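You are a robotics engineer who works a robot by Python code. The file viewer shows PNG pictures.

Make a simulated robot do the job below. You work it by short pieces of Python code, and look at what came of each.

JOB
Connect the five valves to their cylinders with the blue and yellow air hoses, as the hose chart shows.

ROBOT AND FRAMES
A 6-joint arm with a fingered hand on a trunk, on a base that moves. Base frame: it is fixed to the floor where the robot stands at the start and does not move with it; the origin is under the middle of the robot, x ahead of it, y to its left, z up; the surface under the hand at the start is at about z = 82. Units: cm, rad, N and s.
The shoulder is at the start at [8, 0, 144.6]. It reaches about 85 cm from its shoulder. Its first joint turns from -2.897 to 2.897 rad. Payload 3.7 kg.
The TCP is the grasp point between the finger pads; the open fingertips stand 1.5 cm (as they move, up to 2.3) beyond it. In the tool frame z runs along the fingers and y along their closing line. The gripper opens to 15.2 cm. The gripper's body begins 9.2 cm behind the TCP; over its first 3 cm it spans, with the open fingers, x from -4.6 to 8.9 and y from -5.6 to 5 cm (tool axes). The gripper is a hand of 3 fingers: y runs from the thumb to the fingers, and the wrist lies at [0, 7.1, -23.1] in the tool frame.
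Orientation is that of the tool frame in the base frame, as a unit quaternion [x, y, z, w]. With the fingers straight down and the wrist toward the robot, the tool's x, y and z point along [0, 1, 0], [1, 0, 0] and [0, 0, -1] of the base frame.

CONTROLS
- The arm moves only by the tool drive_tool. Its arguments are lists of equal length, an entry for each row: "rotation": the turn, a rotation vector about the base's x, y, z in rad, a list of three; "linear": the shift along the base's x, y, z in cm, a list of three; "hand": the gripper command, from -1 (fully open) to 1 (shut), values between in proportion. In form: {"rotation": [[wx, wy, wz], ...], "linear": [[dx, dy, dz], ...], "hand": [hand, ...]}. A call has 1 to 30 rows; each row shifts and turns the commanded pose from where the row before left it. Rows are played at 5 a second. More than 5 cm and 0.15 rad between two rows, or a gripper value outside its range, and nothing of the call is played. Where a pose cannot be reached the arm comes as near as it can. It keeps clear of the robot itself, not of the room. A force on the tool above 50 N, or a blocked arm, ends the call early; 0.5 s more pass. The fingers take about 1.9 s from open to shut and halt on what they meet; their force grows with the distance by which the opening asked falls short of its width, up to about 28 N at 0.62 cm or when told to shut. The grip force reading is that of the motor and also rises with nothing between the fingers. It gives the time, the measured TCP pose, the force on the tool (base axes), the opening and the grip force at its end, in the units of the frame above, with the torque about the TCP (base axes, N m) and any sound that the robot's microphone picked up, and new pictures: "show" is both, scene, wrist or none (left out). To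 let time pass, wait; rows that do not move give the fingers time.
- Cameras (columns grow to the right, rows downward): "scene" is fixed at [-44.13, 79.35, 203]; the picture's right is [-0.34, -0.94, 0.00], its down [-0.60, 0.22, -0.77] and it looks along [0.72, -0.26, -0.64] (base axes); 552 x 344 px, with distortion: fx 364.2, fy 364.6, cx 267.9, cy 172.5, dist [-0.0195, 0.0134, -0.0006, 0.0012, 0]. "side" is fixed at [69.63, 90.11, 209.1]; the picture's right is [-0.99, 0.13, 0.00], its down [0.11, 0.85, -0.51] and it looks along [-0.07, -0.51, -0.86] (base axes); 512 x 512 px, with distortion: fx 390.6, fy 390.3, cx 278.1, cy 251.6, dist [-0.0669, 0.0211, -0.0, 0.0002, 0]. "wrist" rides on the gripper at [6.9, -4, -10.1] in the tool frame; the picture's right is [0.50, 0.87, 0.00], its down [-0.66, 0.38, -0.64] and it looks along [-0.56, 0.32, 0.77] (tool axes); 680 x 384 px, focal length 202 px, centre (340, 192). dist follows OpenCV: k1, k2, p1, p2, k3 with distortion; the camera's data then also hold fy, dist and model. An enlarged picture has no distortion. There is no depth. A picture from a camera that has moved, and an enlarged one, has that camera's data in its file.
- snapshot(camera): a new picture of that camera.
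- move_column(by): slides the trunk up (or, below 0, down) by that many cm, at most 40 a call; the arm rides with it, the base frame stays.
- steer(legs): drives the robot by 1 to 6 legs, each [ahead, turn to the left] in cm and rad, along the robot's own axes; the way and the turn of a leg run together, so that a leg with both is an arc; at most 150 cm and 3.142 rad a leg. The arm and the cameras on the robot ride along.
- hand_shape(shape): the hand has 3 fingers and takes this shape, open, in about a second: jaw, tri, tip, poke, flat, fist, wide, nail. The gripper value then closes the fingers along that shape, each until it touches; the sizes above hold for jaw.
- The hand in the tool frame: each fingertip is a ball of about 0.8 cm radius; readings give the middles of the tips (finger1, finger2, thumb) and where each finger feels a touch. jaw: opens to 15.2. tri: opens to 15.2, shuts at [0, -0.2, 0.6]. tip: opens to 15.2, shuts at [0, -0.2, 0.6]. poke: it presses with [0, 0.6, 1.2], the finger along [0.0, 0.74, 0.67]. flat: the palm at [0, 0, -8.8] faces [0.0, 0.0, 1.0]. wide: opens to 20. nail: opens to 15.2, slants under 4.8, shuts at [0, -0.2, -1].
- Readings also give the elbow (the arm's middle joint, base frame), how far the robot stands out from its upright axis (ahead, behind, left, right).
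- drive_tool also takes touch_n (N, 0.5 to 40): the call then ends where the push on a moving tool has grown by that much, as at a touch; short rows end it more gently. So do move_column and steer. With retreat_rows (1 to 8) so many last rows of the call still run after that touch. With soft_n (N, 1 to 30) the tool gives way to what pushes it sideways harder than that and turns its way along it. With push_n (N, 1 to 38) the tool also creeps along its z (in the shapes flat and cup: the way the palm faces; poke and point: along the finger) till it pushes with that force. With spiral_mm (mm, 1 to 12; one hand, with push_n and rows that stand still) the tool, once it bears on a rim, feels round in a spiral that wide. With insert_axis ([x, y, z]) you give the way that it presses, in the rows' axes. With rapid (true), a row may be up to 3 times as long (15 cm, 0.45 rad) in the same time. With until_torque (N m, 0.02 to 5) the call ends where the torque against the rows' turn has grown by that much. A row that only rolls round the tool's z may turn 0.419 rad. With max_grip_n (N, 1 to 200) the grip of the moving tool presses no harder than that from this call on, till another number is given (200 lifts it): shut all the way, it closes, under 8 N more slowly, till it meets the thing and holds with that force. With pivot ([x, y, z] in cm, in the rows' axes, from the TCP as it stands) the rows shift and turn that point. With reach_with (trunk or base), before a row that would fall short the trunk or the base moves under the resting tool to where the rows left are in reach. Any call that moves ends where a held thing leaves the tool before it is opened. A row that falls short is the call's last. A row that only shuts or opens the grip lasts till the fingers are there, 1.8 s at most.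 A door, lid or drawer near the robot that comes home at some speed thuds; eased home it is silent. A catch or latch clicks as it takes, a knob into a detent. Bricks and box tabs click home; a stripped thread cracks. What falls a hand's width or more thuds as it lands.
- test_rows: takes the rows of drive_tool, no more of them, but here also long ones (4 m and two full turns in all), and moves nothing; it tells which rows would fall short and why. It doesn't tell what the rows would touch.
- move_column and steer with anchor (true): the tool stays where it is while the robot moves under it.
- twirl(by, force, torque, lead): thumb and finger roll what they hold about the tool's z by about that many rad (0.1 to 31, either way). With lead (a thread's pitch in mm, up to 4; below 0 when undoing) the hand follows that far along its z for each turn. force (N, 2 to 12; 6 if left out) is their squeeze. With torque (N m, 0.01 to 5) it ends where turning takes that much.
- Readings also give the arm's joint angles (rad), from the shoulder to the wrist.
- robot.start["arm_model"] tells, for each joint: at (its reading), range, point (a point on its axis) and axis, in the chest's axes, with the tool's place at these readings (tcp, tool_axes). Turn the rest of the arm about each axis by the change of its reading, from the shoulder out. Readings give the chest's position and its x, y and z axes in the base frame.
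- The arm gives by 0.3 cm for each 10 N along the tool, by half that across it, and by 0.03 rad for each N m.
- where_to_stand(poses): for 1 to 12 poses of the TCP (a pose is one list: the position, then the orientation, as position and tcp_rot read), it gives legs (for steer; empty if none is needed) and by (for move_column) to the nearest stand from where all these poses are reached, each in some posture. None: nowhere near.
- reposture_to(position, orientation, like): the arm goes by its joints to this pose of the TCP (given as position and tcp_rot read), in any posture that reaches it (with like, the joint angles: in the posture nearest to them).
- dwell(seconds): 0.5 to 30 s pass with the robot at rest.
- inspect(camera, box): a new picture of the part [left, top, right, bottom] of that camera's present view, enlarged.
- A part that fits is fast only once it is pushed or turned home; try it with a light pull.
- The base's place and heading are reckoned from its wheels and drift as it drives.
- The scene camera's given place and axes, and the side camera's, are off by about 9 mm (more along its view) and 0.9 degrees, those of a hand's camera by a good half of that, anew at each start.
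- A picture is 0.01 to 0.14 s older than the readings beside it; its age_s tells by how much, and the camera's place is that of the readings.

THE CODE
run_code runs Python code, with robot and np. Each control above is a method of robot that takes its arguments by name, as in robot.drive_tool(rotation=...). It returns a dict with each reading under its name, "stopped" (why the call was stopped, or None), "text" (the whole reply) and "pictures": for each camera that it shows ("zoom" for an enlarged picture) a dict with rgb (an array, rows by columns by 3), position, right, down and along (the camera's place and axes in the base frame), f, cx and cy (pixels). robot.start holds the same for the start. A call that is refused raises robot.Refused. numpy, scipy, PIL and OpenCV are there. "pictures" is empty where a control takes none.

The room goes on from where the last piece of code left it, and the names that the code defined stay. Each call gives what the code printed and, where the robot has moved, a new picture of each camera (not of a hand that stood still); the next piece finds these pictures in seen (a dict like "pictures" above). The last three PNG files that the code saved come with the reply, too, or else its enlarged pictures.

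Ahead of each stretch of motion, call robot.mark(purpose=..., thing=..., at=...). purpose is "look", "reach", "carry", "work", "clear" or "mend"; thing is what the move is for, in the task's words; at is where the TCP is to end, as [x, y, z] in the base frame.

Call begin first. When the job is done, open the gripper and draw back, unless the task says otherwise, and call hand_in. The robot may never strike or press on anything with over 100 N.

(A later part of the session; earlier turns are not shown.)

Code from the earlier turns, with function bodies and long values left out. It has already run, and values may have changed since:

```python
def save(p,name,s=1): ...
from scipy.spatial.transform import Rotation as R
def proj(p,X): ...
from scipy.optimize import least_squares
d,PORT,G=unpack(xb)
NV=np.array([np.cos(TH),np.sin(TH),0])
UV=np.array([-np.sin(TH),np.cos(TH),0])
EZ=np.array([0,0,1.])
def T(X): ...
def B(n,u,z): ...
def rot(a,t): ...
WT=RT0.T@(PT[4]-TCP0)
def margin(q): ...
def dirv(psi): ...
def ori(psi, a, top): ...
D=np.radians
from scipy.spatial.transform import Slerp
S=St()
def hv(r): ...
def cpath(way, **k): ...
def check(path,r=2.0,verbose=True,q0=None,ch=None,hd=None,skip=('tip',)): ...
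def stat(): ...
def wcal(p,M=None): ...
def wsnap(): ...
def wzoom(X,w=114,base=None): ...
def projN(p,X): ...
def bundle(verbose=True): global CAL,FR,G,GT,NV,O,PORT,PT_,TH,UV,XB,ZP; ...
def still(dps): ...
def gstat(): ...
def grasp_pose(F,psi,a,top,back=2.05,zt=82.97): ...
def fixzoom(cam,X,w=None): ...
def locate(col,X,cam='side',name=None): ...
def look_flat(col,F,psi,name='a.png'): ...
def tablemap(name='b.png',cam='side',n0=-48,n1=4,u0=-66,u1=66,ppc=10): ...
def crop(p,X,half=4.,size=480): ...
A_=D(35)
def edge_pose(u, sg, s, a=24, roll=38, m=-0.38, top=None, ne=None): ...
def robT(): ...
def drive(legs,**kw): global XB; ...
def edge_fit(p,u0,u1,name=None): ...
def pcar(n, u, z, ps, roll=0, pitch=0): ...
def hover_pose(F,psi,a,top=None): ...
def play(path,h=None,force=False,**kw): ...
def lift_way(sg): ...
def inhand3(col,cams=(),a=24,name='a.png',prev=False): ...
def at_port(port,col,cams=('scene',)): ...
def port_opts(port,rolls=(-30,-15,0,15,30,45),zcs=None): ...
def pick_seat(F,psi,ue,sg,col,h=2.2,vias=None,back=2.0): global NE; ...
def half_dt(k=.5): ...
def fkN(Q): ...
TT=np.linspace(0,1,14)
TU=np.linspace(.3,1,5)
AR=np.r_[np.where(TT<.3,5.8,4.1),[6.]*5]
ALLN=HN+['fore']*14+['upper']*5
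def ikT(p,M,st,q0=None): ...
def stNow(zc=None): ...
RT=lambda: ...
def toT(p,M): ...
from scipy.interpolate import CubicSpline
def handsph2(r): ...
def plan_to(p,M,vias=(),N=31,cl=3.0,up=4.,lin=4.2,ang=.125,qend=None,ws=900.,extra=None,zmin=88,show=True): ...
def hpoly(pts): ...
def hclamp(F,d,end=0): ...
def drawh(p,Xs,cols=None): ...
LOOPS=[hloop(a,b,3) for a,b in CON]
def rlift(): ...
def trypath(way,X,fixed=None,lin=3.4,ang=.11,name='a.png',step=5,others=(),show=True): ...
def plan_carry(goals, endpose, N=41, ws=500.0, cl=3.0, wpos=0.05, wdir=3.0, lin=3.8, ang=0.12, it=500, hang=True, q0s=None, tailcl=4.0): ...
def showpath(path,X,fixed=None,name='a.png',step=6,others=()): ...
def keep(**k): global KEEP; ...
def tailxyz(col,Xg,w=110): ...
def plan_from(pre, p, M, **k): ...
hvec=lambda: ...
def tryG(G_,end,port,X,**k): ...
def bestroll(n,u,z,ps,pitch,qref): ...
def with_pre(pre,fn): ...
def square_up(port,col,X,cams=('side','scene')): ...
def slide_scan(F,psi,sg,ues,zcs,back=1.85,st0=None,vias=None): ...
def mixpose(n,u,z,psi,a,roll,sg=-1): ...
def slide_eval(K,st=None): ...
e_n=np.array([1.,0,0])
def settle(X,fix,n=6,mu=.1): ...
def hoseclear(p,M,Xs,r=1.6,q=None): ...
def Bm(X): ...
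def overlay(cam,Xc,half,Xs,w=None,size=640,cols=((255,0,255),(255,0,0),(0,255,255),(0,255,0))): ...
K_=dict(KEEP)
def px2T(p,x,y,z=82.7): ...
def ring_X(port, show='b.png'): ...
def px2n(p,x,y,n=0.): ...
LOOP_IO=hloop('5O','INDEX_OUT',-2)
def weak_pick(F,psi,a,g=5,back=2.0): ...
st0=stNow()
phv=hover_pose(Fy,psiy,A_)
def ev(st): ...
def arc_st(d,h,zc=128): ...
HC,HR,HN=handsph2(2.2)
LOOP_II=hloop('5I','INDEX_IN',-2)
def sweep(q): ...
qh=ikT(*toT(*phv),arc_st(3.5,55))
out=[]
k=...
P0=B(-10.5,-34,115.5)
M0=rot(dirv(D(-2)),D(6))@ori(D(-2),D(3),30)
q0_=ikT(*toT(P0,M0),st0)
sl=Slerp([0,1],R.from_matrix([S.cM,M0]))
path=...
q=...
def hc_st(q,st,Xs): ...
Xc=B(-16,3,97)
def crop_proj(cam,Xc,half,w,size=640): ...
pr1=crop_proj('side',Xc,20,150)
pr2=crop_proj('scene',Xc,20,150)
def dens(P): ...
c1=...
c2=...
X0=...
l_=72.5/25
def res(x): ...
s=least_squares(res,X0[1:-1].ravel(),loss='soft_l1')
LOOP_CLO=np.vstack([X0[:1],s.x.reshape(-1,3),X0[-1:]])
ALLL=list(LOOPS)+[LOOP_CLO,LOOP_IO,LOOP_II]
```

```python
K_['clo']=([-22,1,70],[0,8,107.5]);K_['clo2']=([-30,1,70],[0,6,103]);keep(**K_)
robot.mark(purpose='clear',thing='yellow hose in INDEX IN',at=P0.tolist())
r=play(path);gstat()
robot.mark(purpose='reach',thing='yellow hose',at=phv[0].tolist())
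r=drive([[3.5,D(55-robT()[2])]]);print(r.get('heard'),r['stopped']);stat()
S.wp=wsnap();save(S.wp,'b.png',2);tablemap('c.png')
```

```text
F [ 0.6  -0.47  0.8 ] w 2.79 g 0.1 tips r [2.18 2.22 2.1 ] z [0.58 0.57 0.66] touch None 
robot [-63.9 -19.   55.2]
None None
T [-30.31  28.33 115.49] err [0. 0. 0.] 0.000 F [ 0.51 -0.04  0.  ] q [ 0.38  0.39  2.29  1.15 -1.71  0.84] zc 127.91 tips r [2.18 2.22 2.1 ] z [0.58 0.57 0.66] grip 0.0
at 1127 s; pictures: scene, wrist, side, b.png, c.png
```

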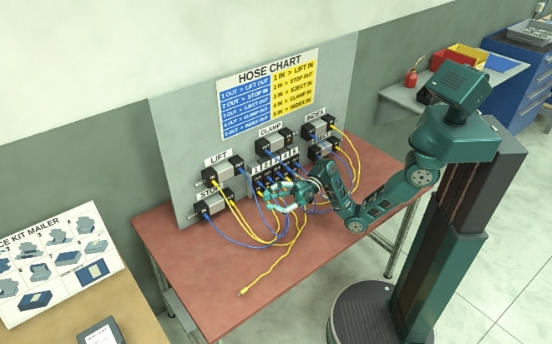

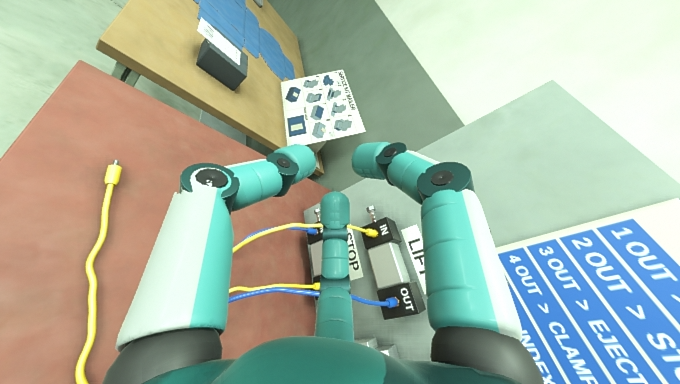

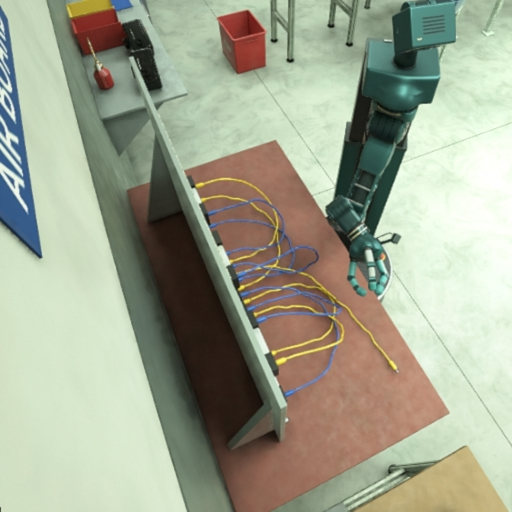

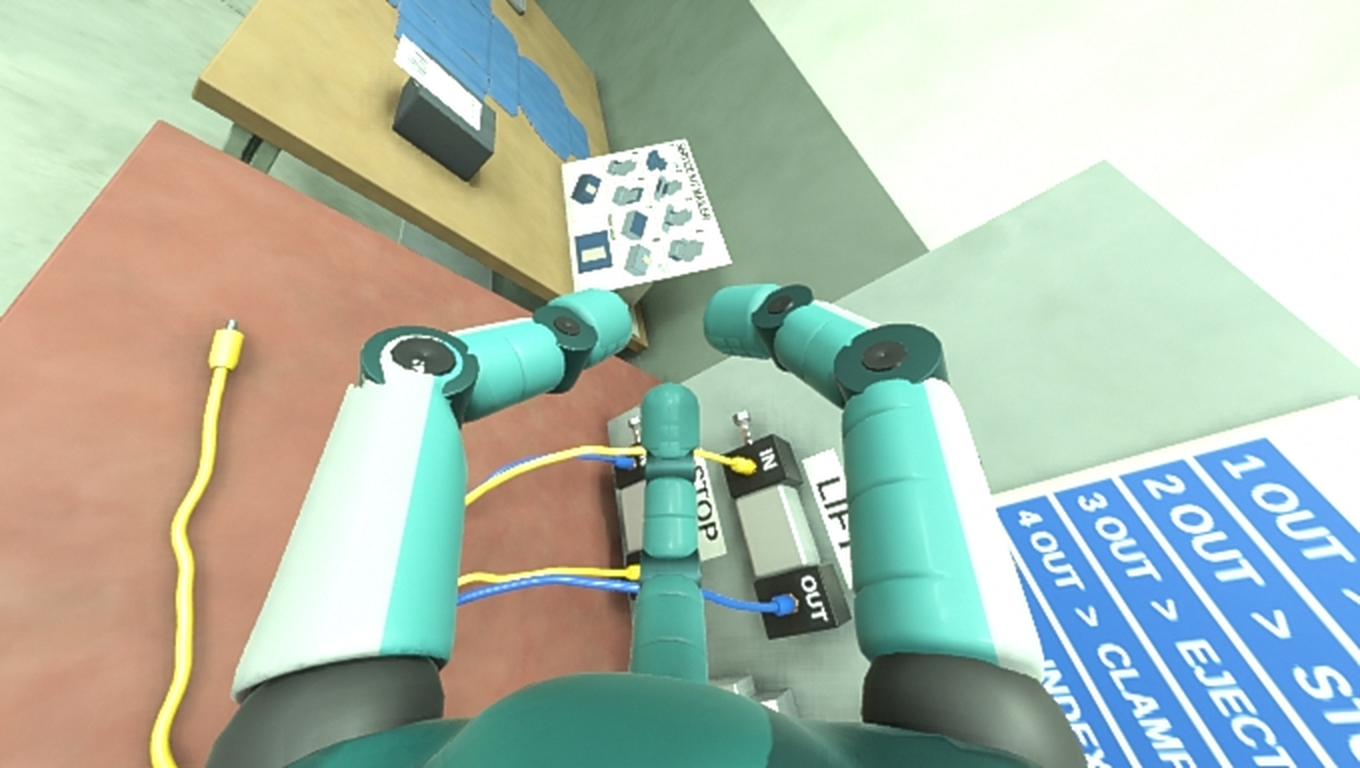

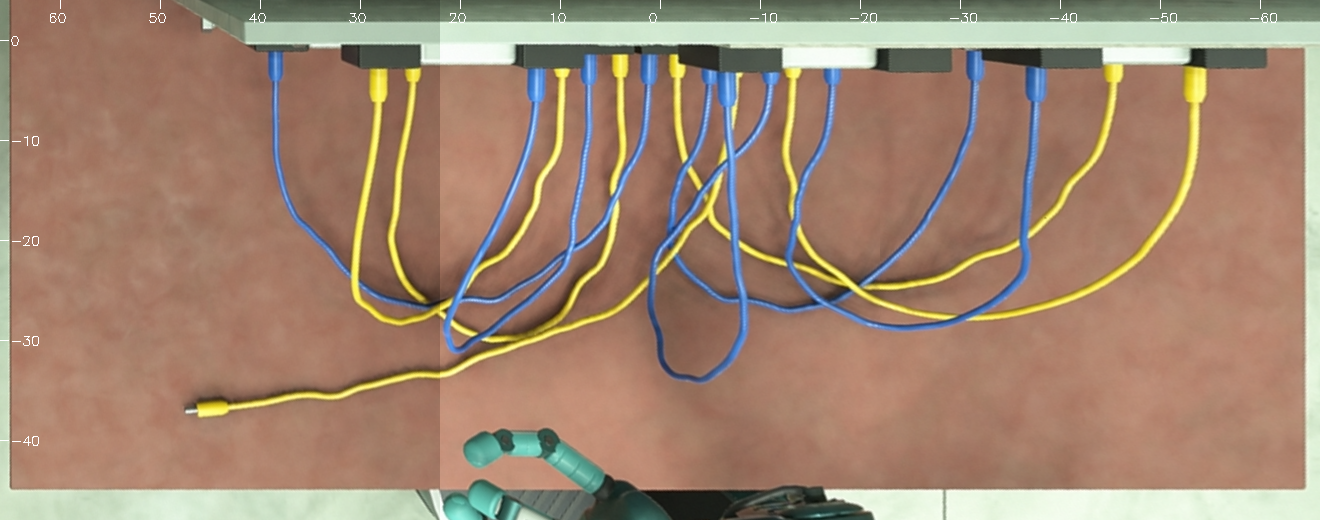

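```python
Fy,psiy,im1=locate('y',B(-36.8,46,82.7))
F2,ps2=look_flat('y',Fy,psiy)
b=wcal(S.wp);e=edge_fit(b,40,63,'c.png');print(T(b['position']))
pz=wcal(wzoom(B(-45,55,82),160));e=edge_fit(pz,44,63)
print('corner',px2T(b,80.5,60.5,82.))
for k in('LIFT_IN','LIFT_OUT'):
    print(k,proj(b,PORT[k]))
save(crop(wcal(wzoom(PORT['LIFT_OUT'],114)),PORT['LIFT_OUT'],4,400),'b.png')
```

```text
side F [-36.76  46.28] yaw 94.9 e 0.64
flat [-36.48  45.89] yaw 95.4 shift [ 0.28 -0.39] inl 135 e 0.39
edge n -44.79 at u 54.0 slope 0.002 pts 121 45.0 63.0
[-39.81  21.64 120.69]
edge n -44.79 at u 55.0 slope 0.002 pts 107 47.1 63.0
corner [-44.62  64.1   82.  ]
LIFT_IN [373.32 232.38]
LIFT_OUT [393.17 300.33]
at 1127 s; pictures: a.png, c.png, b.png
```

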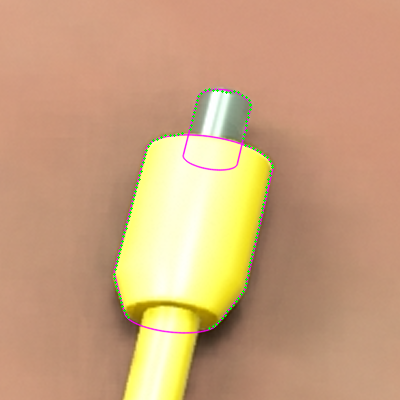

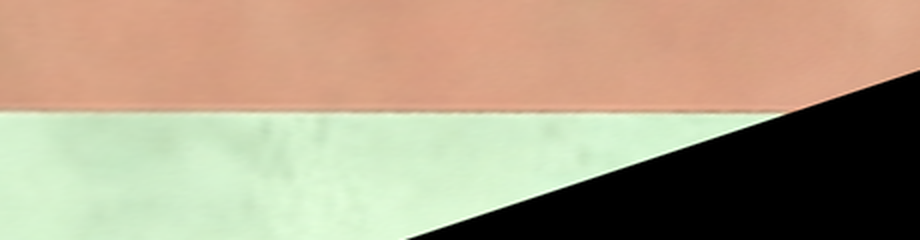

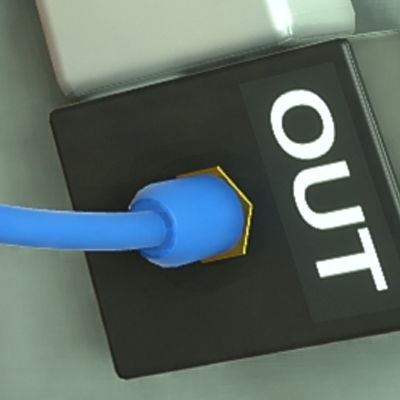

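```python
NE=-44.85
HC,HR,HN=handsph2(2.0)
ph,Mh=hover_pose(F2,ps2,A_)
path=plan_to(ph,Mh,up=3,cl=3.,zmin=0);o=check(path,2.0)
q=S.q
for i,(p,M) in enumerate(zip(*path)):
    q=ikT(*toT(p,M),stNow(),q)
    if i%2==0: print(i,T(p).round(0),q.round(2),hc_st(q,stNow(),ALLL))
pg=grasp_pose(F2,ps2,A_,30,back=2.0)
pa=PT_['4I'];FX=hclamp(pa,e_n,1)
XT=hpoly([T(F2),T(F2)-6*np.array([np.cos(ps2),np.sin(ps2),0]),[-33,22,82.4],[-29,10,82.6],[-23,1,82.8],[-16,-4.5,83.3],pa+[-7,0,-.7],pa]);print(np.linalg.norm(np.diff(XT,axis=0),axis=1).sum())
for ue in(34,36,38,40):
    F0=np.array([-45,ue+2,82.7]);d0=np.array([0,1.,0]);X_=settle(XT,{**hclamp(F0,d0),**FX},n=8)
    vias=[mixpose(-39,44-(44-ue)*.3,84.6,96,35,3,1),mixpose(-42.3,44-(44-ue)*.7,84.8,94,34,14,1),mixpose(-44.2,ue+.3,84.1,91,28,33,1)]
    print(ue,slide_eval([pg]+vias+[edge_pose(ue,1,1.9,roll=39,m=-.15)]),X_[::3].round(0)[:,:2].tolist())
```

```text
((2.38, 11, 'palm/loopL'), 'margin 0.20 elbow 1.10', 12)  every row is in reach
[[-30.0, 29.0, 115.0], [-31.0, 34.0, 108.0], [-34.0, 40.0, 99.0], [-37.0, 43.0, 89.0]]
rows 12 joint margin 0.20 max step 0.16 clear (3.5, 'finger', 'table', 11) end q [ 0.04  0.62  1.1   0.8  -1.73  0.14]
0 [-30.  29. 115.] [ 0.37  0.39  2.27  1.14 -1.71  0.83] (9.6, 'fore', [-29.0, 3.0, 98.0])
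2 [-31.  32. 111.] [ 0.31  0.41  2.13  1.11 -1.74  0.74] (9.0, 'fore', [-29.0, 3.0, 98.0])
4 [-32.  36. 105.] [ 0.23  0.45  1.9   1.05 -1.78  0.59] (8.3, 'fore', [-29.0, 3.0, 98.0])
6 [-34.  40.  99.] [ 0.15  0.51  1.63  0.96 -1.8   0.44] (8.3, 'fore', [-29.0, 3.0, 98.0])
8 [-36.  43.  92.] [ 0.07  0.6   1.32  0.86 -1.81  0.28] (8.4, 'finger', [-22.0, 33.0, 90.0])
10 [-37.  43.  88.] [ 0.04  0.62  1.13  0.81 -1.75  0.16] (8.6, 'wrist', [-19.0, 26.0, 95.0])
73.07591173537348
34 (np.float64(9.0), np.float64(0.05), np.float64(0.25), np.float64(0.11), np.float64(1.0)) [[-45.0, 36.0], [-45.0, 27.0], [-43.0, 19.0], [-40.0, 11.0], [-35.0, 4.0], [-28.0, -1.0], [-20.0, -4.0], [-11.0, -5.0], [-3.0, -6.0]]
36 (np.float64(9.5), np.float64(-0.0), np.float64(0.27), np.float64(0.11), np.float64(1.1)) [[-45.0, 38.0], [-45.0, 29.0], [-43.0, 21.0], [-40.0, 13.0], [-34.0, 6.0], [-28.0, 0.0], [-20.0, -3.0], [-11.0, -5.0], [-3.0, -6.0]]
38 (np.float64(10.1), np.float64(-0.05), np.float64(0.28), np.float64(0.1), np.float64(1.1)) [[-45.0, 40.0], [-44.0, 31.0], [-42.0, 23.0], [-39.0, 15.0], [-34.0, 8.0], [-27.0, 2.0], [-20.0, -2.0], [-11.0, -5.0], [-3.0, -6.0]]
40 (np.float64(10.6), np.float64(-0.11), np.float64(0.3), np.float64(0.1), np.float64(1.1)) [[-45.0, 42.0], [-44.0, 33.0], [-42.0, 25.0], [-38.0, 17.0], [-32.0, 10.0], [-26.0, 4.0], [-19.0, -1.0], [-11.0, -4.0], [-3.0, -6.0]]
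at 1127 s; pictures: scene, wrist, side
```

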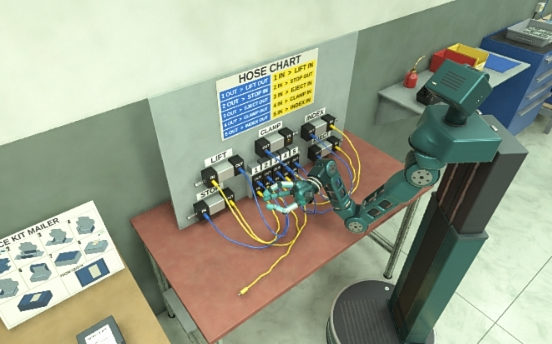

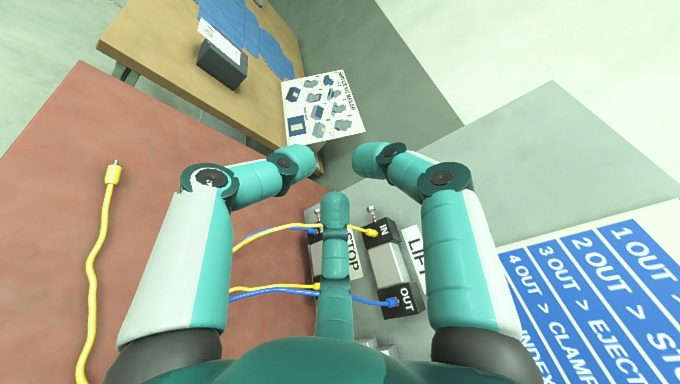

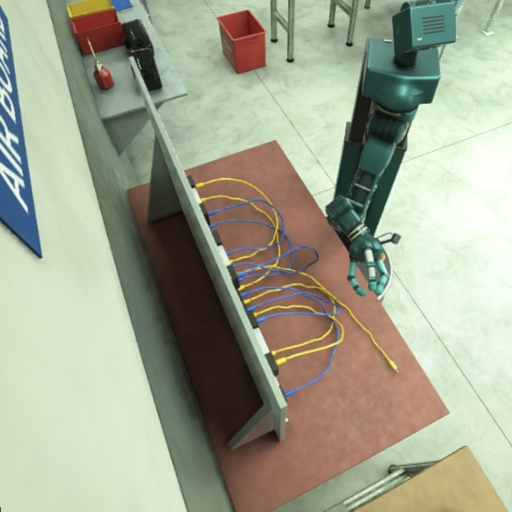

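```python
robot.mark(purpose='reach',thing='yellow hose',at=ph.tolist())
r=play(path,hv(1.62));gstat();print(S.cp-S.p)
Fw,pw=look_flat('y',F2,ps2)
b=wcal(S.wp);print(T(b['position']));e=edge_fit(b,36,62,'c.png');save(S.wp,'b.png',2)
```

```text
F [ 0.92 -0.05 -0.5 ] w 1.56 g 0.1 tips r [1.61 1.68 1.6 ] z [0.53 0.57 0.6 ] touch None 
[-0.04 -0.12  0.09]
flat [-36.61  45.95] yaw 95.6 shift [-0.13  0.06] inl 66 e 0.54
[-43.01  36.56  95.78]
edge n -44.95 at u 49.0 slope 0.001 pts 174 36.0 62.0
at 1130 s; pictures: scene, wrist, side, a.png, c.png, b.png
```

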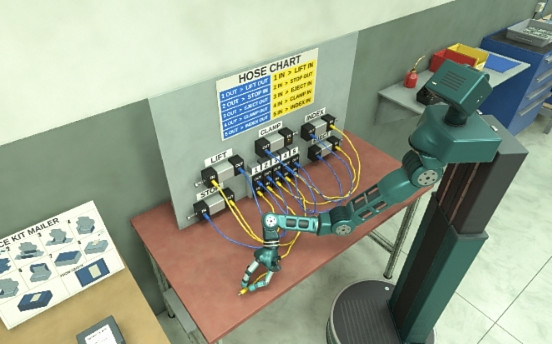

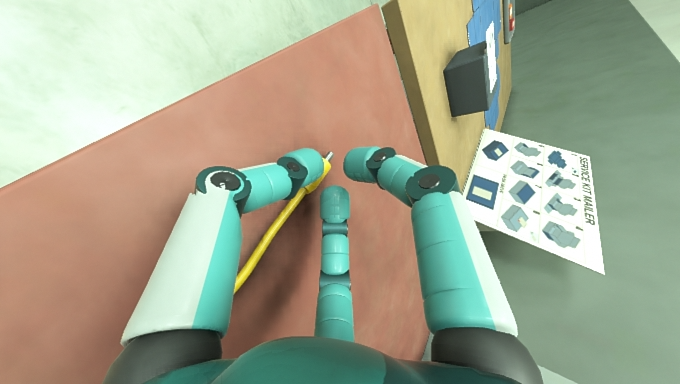

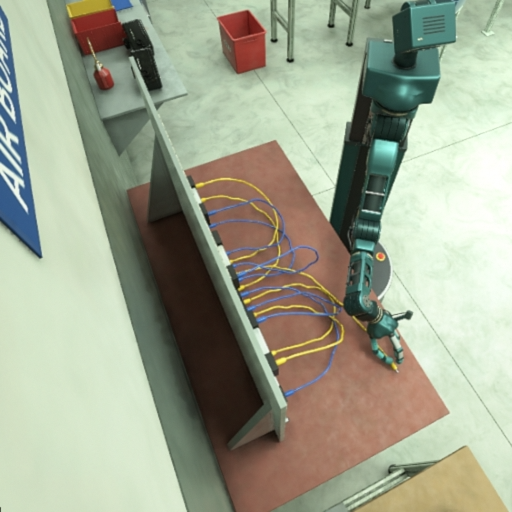

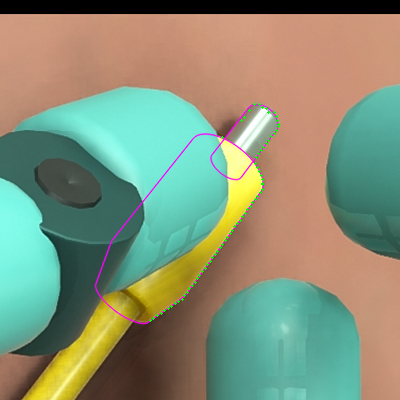

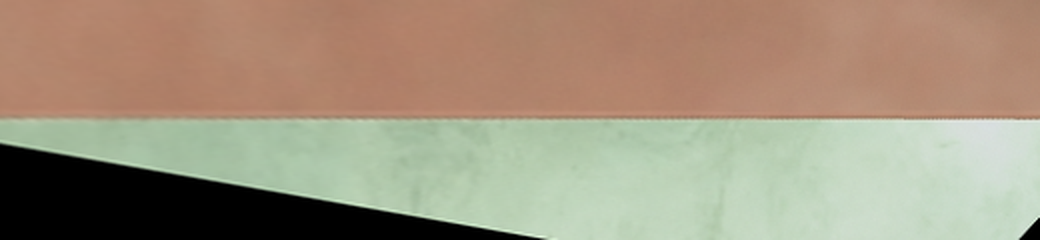

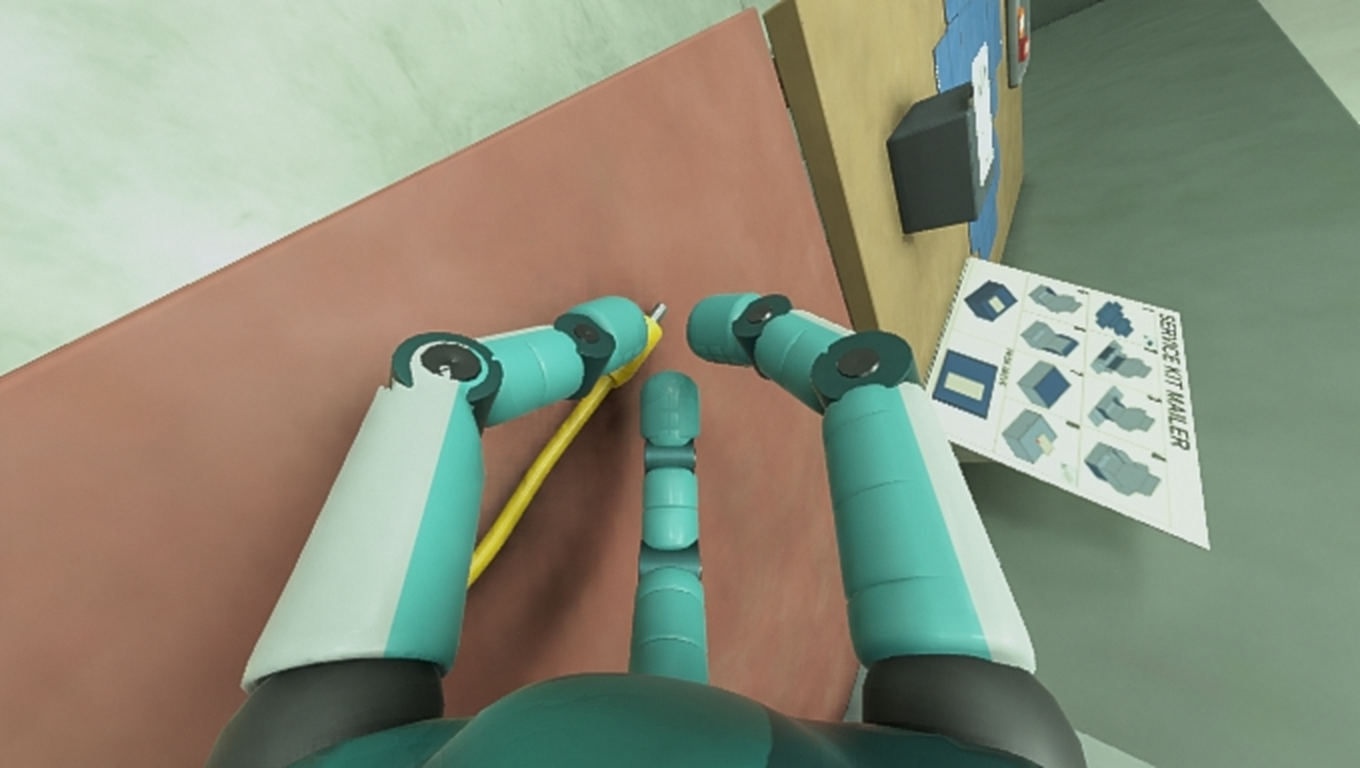

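```python
NE=-44.99;ue=37
vias=[mixpose(-39,41.7,84.6,97,35,3,1),mixpose(-42.3,39,84.8,95,34,14,1),mixpose(-44.3,ue+.3,84.1,91,28,33,1)]
ev_=slide_eval([grasp_pose(Fw,pw,A_,30,back=1.95)]+vias+[edge_pose(ue,1,1.9,roll=39,m=-.15)]);print(ev_);assert ev_[2]>.1
ok=pick_seat(Fw,pw,ue,1,'y',vias=vias,back=1.95);print(ok)
```

```text
(np.float64(9.8), np.float64(-0.03), np.float64(0.26), np.float64(0.1), np.float64(1.1))
pinch: tips z [82.88 82.97] F [-0.03  0.63  1.2 ] w 1.37 g 2.5 tips r [1.04 1.51 1.56] z [0.58 0.57 0.56] touch [None, [-1.1, 0.22, 0.71], [-0.37, -1.12, 0.71]] 
rows 16 joint margin 0.26 max step 0.14 clear (1.3, 'finger', 'table', 11) end q [-0.29  0.03  1.83  0.24 -1.3   0.15]
F [ 0.42 -0.74 -0.1 ] w 1.36 g 3.0 tips r [1.04 1.51 1.56] z [0.58 0.57 0.56] touch [None, [-1.08, 0.1, 0.68], [-0.55, -1.14, 0.74]] 
sunk, stopped False s 0.17 side -0.04
F [ 1.08 -0.61  0.2 ] w 1.83 g 0.0 tips r [1.62 1.79 1.68] z [0.41 0.58 0.64] touch None 
 tips [[-46.42, 37.55, 83.89], [-43.74, 36.7, 83.09], [-46.06, 36.74, 81.14]] touch None
True
at 1139 s; pictures: scene, wrist, side, c.png, b.png
```

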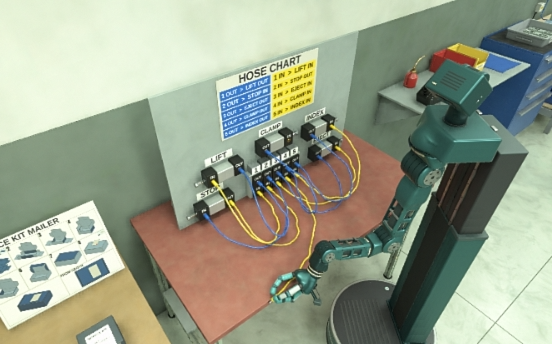

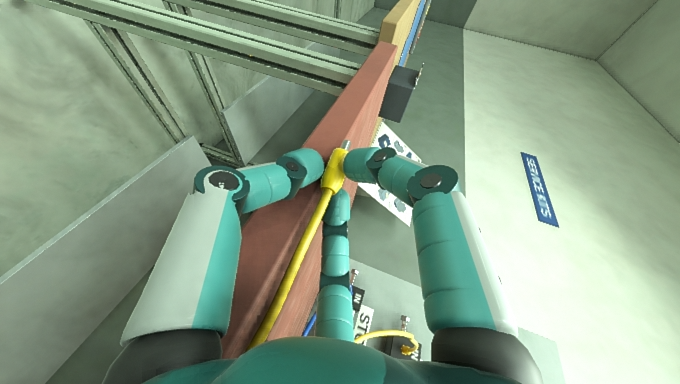

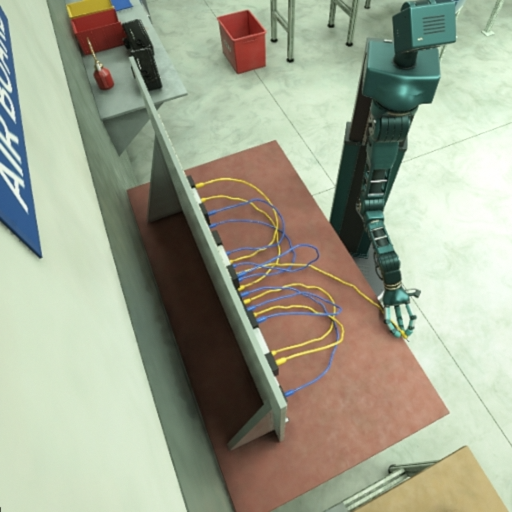

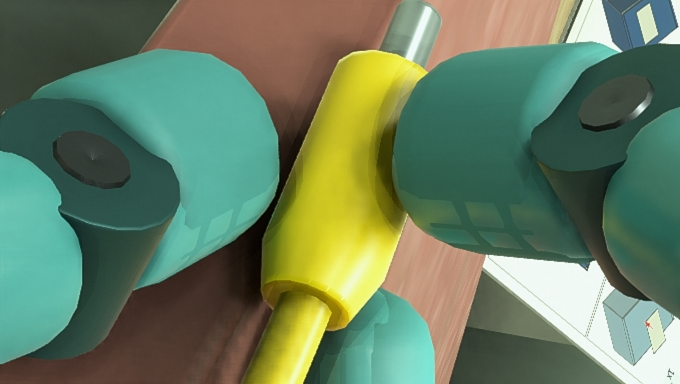

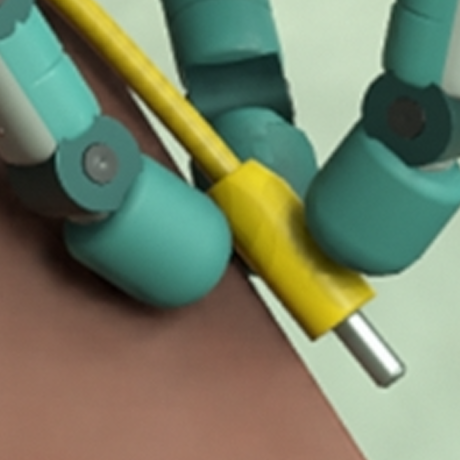

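```python
r=play(still([-.04*NV]*2+[0*EZ]*2),hv(1.0),max_grip_n=16);gstat()
inhand3('y',cams=('side','scene'),name='b.png');half_dt(.4);print(S.Ft,S.dt)
HC,HR,HN=handsph2(1.3)
F0=T(S.p+S.M@S.Ft);d0=RT().T@S.M@S.dt
X2=settle(XT,{**hclamp(F0,d0),**FX},n=8)
port_opts('CLAMP_IN',rolls=(-30,-15,0,15,30),zcs=(128,))
for ro in(-15,0,15,30):
    k=pcar(-8,-7.2,109,0,ro,0);q=ikT(*toT(*k),stNow());k2=pcar(0,-6.5,107.9,0,ro,0);q2=ikT(*toT(*k2),stNow());print(ro,q.round(2),round(margin(q),2),hc_st(q,stNow(),ALLL),round(margin(q2),2),hc_st(q2,stNow(),ALLL))
tablemap('c.png')
```

```text
F [-0.66 -0.13  0.  ] w 1.29 g 10.6 tips r [1.19 1.3  1.32] z [0.44 0.51 0.52] touch [[0.71, 0.36, 0.69], [-0.78, 0.27, 0.37], [0.04, -0.63, 0.56]] 
in hand: moved [-0.01  0.01  0.03] turned 0.3 beta 21.7 inl [45, 23, 48] | yaw 93.1 pitch -6.9 tip [-45.63  40.13  82.  ] offs [array([ 0.03, -0.17,  0.03]), array([ 0.21, -0.04,  0.13])]
 lower tips behind F 2.05 top 1.46 dist [1.24, 1.3, 1.18] side 6.7
[0.55 0.06 2.25] [0.32 0.11 0.94]
roll -30: | 128 m0.08 e2.0 w-1.8 c2.6 
roll -15: | 128 m0.14 e2.0 w-1.8 c2.7 
roll 0: | 128 m0.26 e2.0 w-1.6 c2.7 
roll 15: | 128 m0.33 e2.0 w-1.5 c2.7 
roll 30: | 128 m0.37 e2.0 w-1.4 c2.6 
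-15 [ 0.84  0.39  2.42  0.3  -1.99  0.99] 0.02 (6.0, 'finger', [-17.0, 4.0, 105.0]) 0.22 (5.3, 'cam', [-9.0, 6.0, 107.0])
0 [ 0.96  0.36  2.42  0.56 -1.86  1.16] 0.15 (6.1, 'finger', [-17.0, 4.0, 105.0]) 0.33 (6.2, 'finger', [-9.0, 6.0, 107.0])
15 [ 1.05  0.31  2.39  0.78 -1.69  1.29] 0.17 (6.7, 'finger', [-17.0, 4.0, 105.0]) 0.47 (6.3, 'finger', [-9.0, 6.0, 107.0])
30 [ 1.13  0.25  2.35  0.97 -1.5   1.36] 0.21 (7.6, 'finger', [-17.0, 4.0, 105.0]) 0.53 (7.0, 'finger', [-6.0, 6.0, 107.0])
at 1141 s; pictures: scene, wrist, side, b.png, c.png
```

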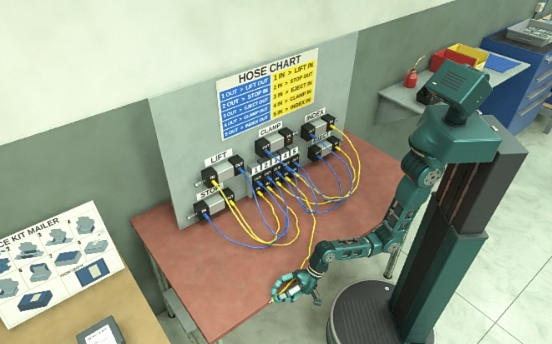

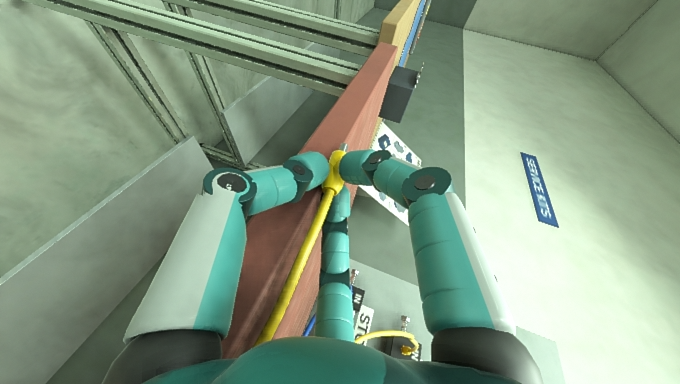

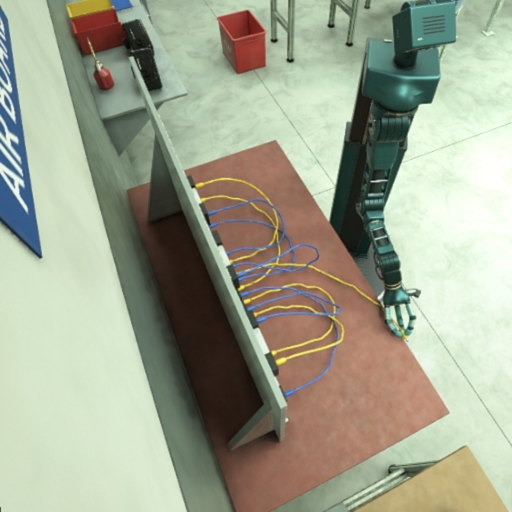

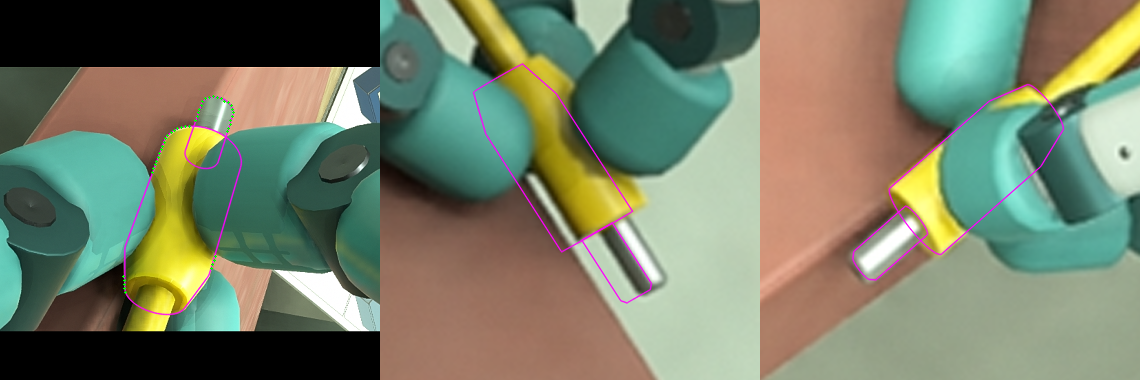

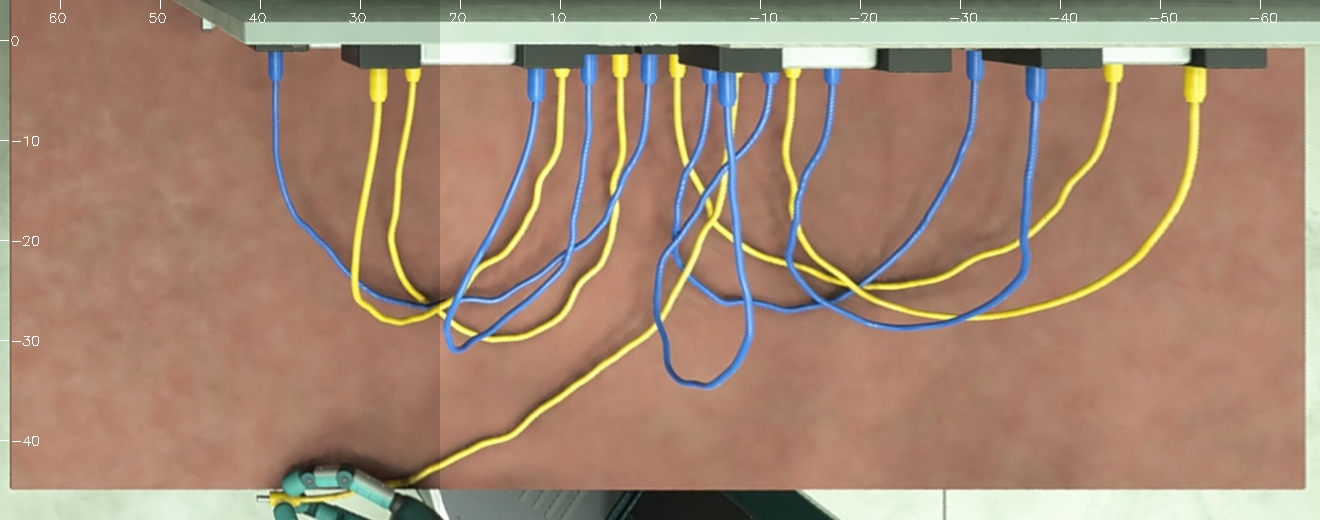

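```python
def dense(X,n=120): return np.c_[[np.interp(np.linspace(0,len(X)-1,n),np.arange(len(X)),X[:,i]) for i in range(3)]].T
pv=pcar(-8,-7.0,109.3,0,18,0)
pre=cpath(lift_way(1)[:1]+[(S.cp+.9*S.up+2.0*EZ-.3*UV,S.cM)],lin=1.2,ease=1)
G7=[(-42,35,90,85,-20,-5),(-34,27,101,68,0,-15),(-23,16,111,45,10,-18),(-14,4,114,20,15,-14),(-10,-4,111.5,5,18,-5)]
path=with_pre(pre,lambda:plan_carry(G7,pv,N=37,wpos=.05,wdir=5,ws=600.,lin=3.4,ang=.11,hang=False,cl=3.));Xs=showpath(path,X2,fixed=FX,step=3,others=[LOOP_CLO,LOOP_IO,LOOP_II])
check(path,1.3);q=S.q;Bd=dense(LOOP_CLO)
for i,(p,M) in enumerate(zip(*path)):
    q=ikT(*toT(p,M),stNow(),q);Y=dense(Xs[i]);dd=np.linalg.norm(Y[:,None]-Bd[None],axis=2);a_,b_=np.unravel_index(dd.argmin(),dd.shape)
    if i%2==0: print(i,hc_st(q,stNow(),ALLL),'hose-hose %.1f'%dd.min(),Y[a_].round(0),Bd[b_].round(0))
```

```text
0 [-46.  39.  83.] h90 e-6 [-0.27  0.03  1.79  0.25 -1.26  0.12] m 0.75 s 0.02 (1.58, 'palm/table') (7.0, 'roll') tail [ 0. -6. 86.]
3 [-46.  38.  85.] h90 e-6 [-0.28  0.03  1.88  0.24 -1.35  0.15] m 0.66 s 0.02 (2.48, 'finger/table') (8.0, 'roll') tail [ 0. -6. 86.]
6 [-44.  37.  88.] h88 e-2 [-0.19  0.    1.96  0.39 -1.37  0.18] m 0.61 s 0.07 (3.14, 'finger/table') (7.9, 'roll') tail [ 0. -6. 86.]
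9 [-40.  33.  93.] h80 e5 [ 0.04 -0.04  2.11  0.69 -1.44  0.27] m 0.46 s 0.10 (7.18, 'finger/loopL') (8.4, 'roll') tail [ 0. -6. 86.]
12 [-36.  29.  99.] h70 e11 [ 0.28 -0.05  2.22  0.98 -1.5   0.42] m 0.34 s 0.10 (5.59, 'wrist/clo2') (9.1, 'roll') tail [ 0. -6. 86.]
15 [-31.  24. 105.] h59 e13 [ 0.52 -0.01  2.31  1.26 -1.54  0.68] m 0.26 s 0.10 (4.52, 'wrist/clo2') (9.4, 'roll') tail [ 0. -6. 86.]
18 [-25.  18. 111.] h49 e12 [ 0.77  0.12  2.36  1.48 -1.56  1.02] m 0.20 s 0.11 (4.31, 'finger/clo2') (9.6, 'roll') tail [ 0. -6. 86.]
21 [-19.  11. 116.] h39 e11 [ 0.97  0.28  2.39  1.51 -1.57  1.25] m 0.18 s 0.06 (2.78, 'finger/clo') (9.7, 'roll') tail [ 0. -6. 86.]
24 [-13.   3. 114.] h23 e6 [ 1.08  0.33  2.37  1.31 -1.6   1.31] m 0.19 s 0.09 (3.63, 'finger/clo') (9.2, 'roll') tail [ 0. -6. 86.]
27 [ -9.  -4. 111.] h8 e2 [ 1.09  0.32  2.39  0.99 -1.64  1.32] m 0.18 s 0.11 (3.39, 'finger/clo') (8.4, 'roll') tail [ 0. -6. 86.]
30 [ -8.  -7. 109.] h0 e-0 [ 1.06  0.31  2.39  0.81 -1.66  1.32] m 0.17 s 0.03 (2.97, 'finger/clo') (7.3, 'fore') tail [ 0. -6. 86.]
((1.58, 0, 'palm/table'), 'margin 0.17 elbow 1.79', 31) (7.0, 'roll') every row is in reach
rows 31 joint margin 0.17 max step 0.12 clear (1.4, 'palm', 'table', 0) end q [ 1.06  0.31  2.39  0.81 -1.66  1.32]
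0 (16.0, 'finger', [-25.0, 29.0, 86.0]) hose-hose 5.3 [-24.  -1.  82.] [-23.   3.  86.]
2 (16.3, 'finger', [-25.0, 29.0, 86.0]) hose-hose 5.3 [-24.  -1.  82.] [-23.   3.  86.]
4 (16.1, 'finger', [-25.0, 29.0, 86.0]) hose-hose 5.3 [-24.  -1.  82.] [-23.   3.  86.]
6 (15.0, 'finger', [-25.0, 29.0, 86.0]) hose-hose 5.6 [-24.  -1.  82.] [-23.   3.  86.]
8 (13.0, 'finger', [-25.0, 23.0, 86.0]) hose-hose 6.1 [-9. -5. 85.] [-10.  -3.  90.]
10 (10.5, 'wrist', [-29.0, 3.0, 98.0]) hose-hose 6.1 [-8. -6. 85.] [-10.  -3.  91.]
12 (8.9, 'wrist', [-29.0, 3.0, 98.0]) hose-hose 6.1 [-8. -6. 85.] [-10.  -3.  91.]
14 (8.7, 'wrist', [-27.0, 3.0, 100.0]) hose-hose 6.1 [-8. -6. 85.] [-10.  -3.  91.]
16 (8.4, 'palm', [-27.0, 3.0, 100.0]) hose-hose 6.1 [-8. -6. 85.] [-10.  -3.  91.]
18 (7.6, 'finger', [-25.0, 3.0, 102.0]) hose-hose 6.2 [-8. -6. 85.] [-10.  -3.  91.]
20 (6.6, 'finger', [-22.0, 3.0, 103.0]) hose-hose 5.6 [-35.   3.  95.] [-30.   3.  95.]
22 (5.9, 'finger', [-20.0, 4.0, 105.0]) hose-hose 4.9 [-34.   1.  96.] [-30.   3.  95.]
24 (7.0, 'tip', [-14.0, 5.0, 106.0]) hose-hose 5.8 [-32.  -1. 100.] [-28.   3.  98.]
26 (7.1, 'finger', [-17.0, 4.0, 105.0]) hose-hose 6.3 [-8. -5. 85.] [-10.  -3.  91.]
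28 (6.6, 'finger', [-17.0, 4.0, 105.0]) hose-hose 6.3 [-8. -5. 85.] [-10.  -3.  91.]
30 (6.9, 'finger', [-17.0, 4.0, 105.0]) hose-hose 6.3 [-8. -5. 85.] [-10.  -3.  91.]
at 1141 s; pictures: scene, wrist, side, a.png
```

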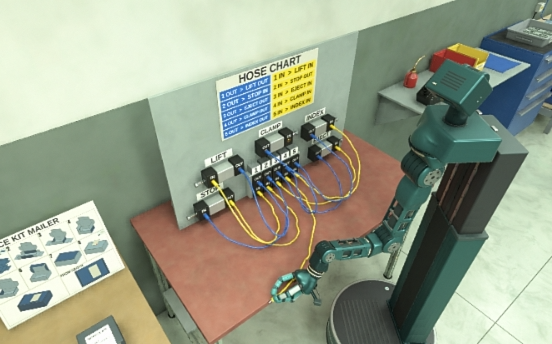

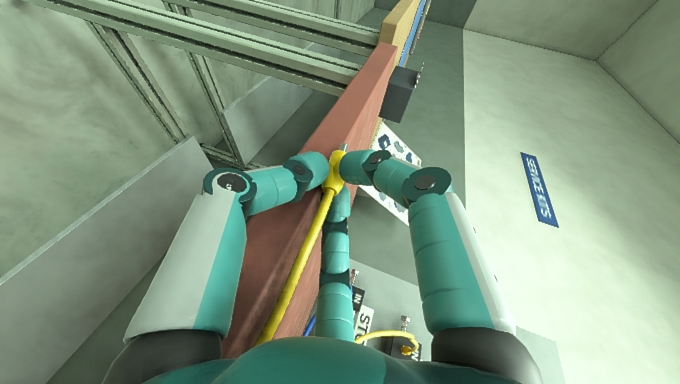

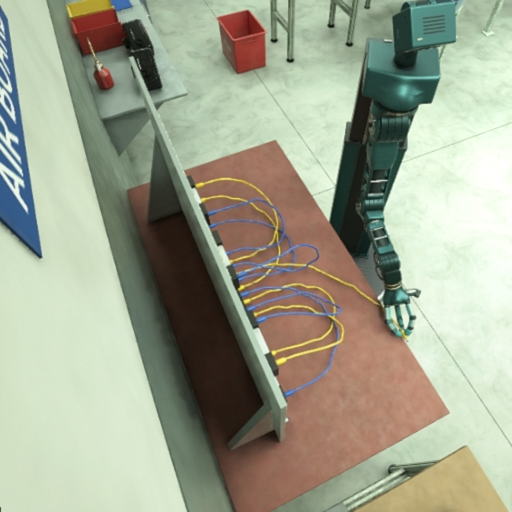

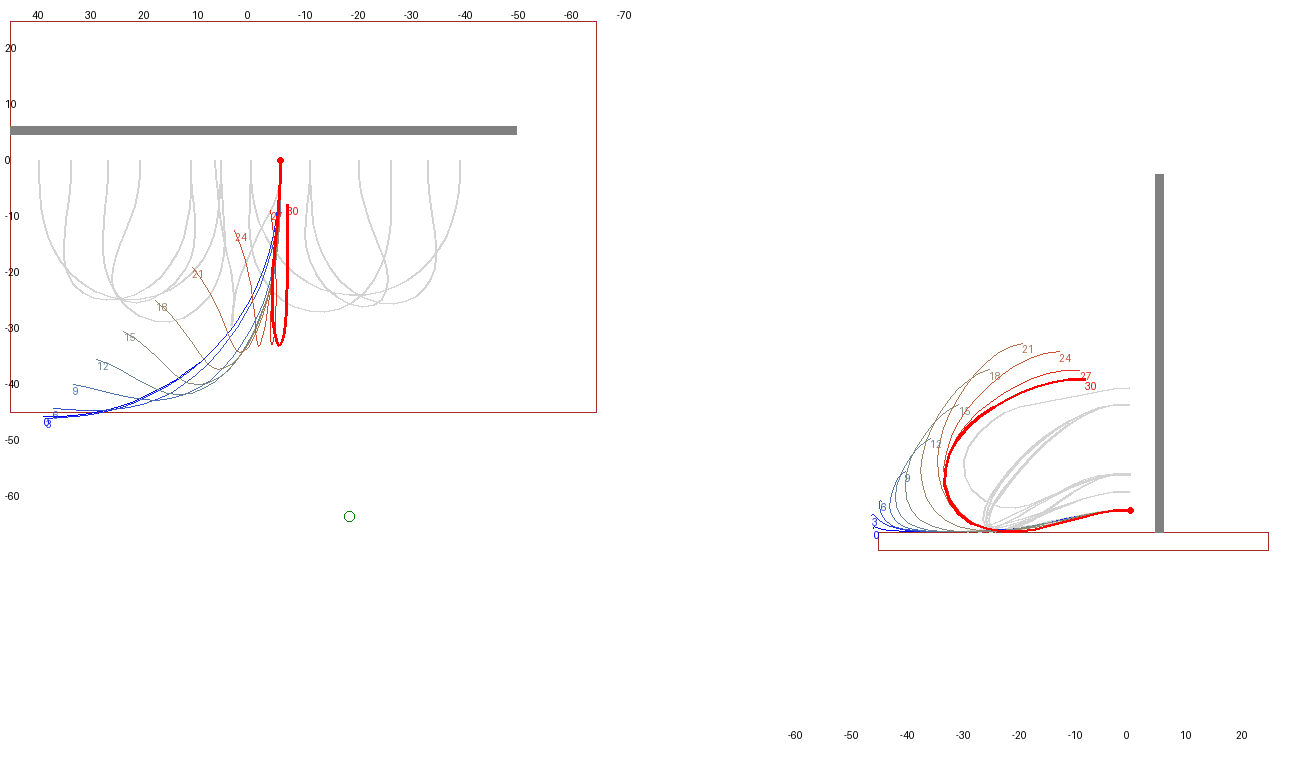

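```python
idx=[i for i in range(len(path[0])) if i!=len(path[0])-2];path=(path[0][idx],path[1][idx])
robot.mark(purpose='carry',thing='yellow hose to CLAMP IN',at=path[0][-1].tolist())
r=play(path);gstat();X=at_port('CLAMP_IN','y',cams=('side','scene'));print(S.Ft,S.dt);tablemap('c.png')
```

```text
F [ 0.19 -0.05 -0.4 ] w 1.21 g 11.7 tips r [1.19 1.3  1.33] z [0.44 0.51 0.63] touch [[0.61, 0.29, 0.7], [-0.73, 0.27, 0.38], [-0.06, -0.65, 0.53]] 
ports [('CLAMP_IN', [0.06, -0.11, 0.02])]
CLAMP_IN seen [ -0.01  -6.51 107.89] model [ -0.01  -6.51 107.88] e 0.35 n 159
in hand: moved [0.04 0.19 0.27] turned 1.9 beta 18.4 inl [41, 49, 26] | yaw 1.1 pitch -1.5 tip [ -6.54  -7.05 109.3 ] offs [array([ 0.03, -0.03,  0.04]), array([0.03, 0.01, 0.04])]
 lower tips behind F 2.24 top 1.81 dist [1.16, 1.18, 1.41] side 4.7
rel [ 6.53  0.54 -1.41]
[0.59 0.25 2.52] [0.3  0.08 0.95]
at 1147 s; pictures: scene, wrist, side, a.png, b.png, c.png
```

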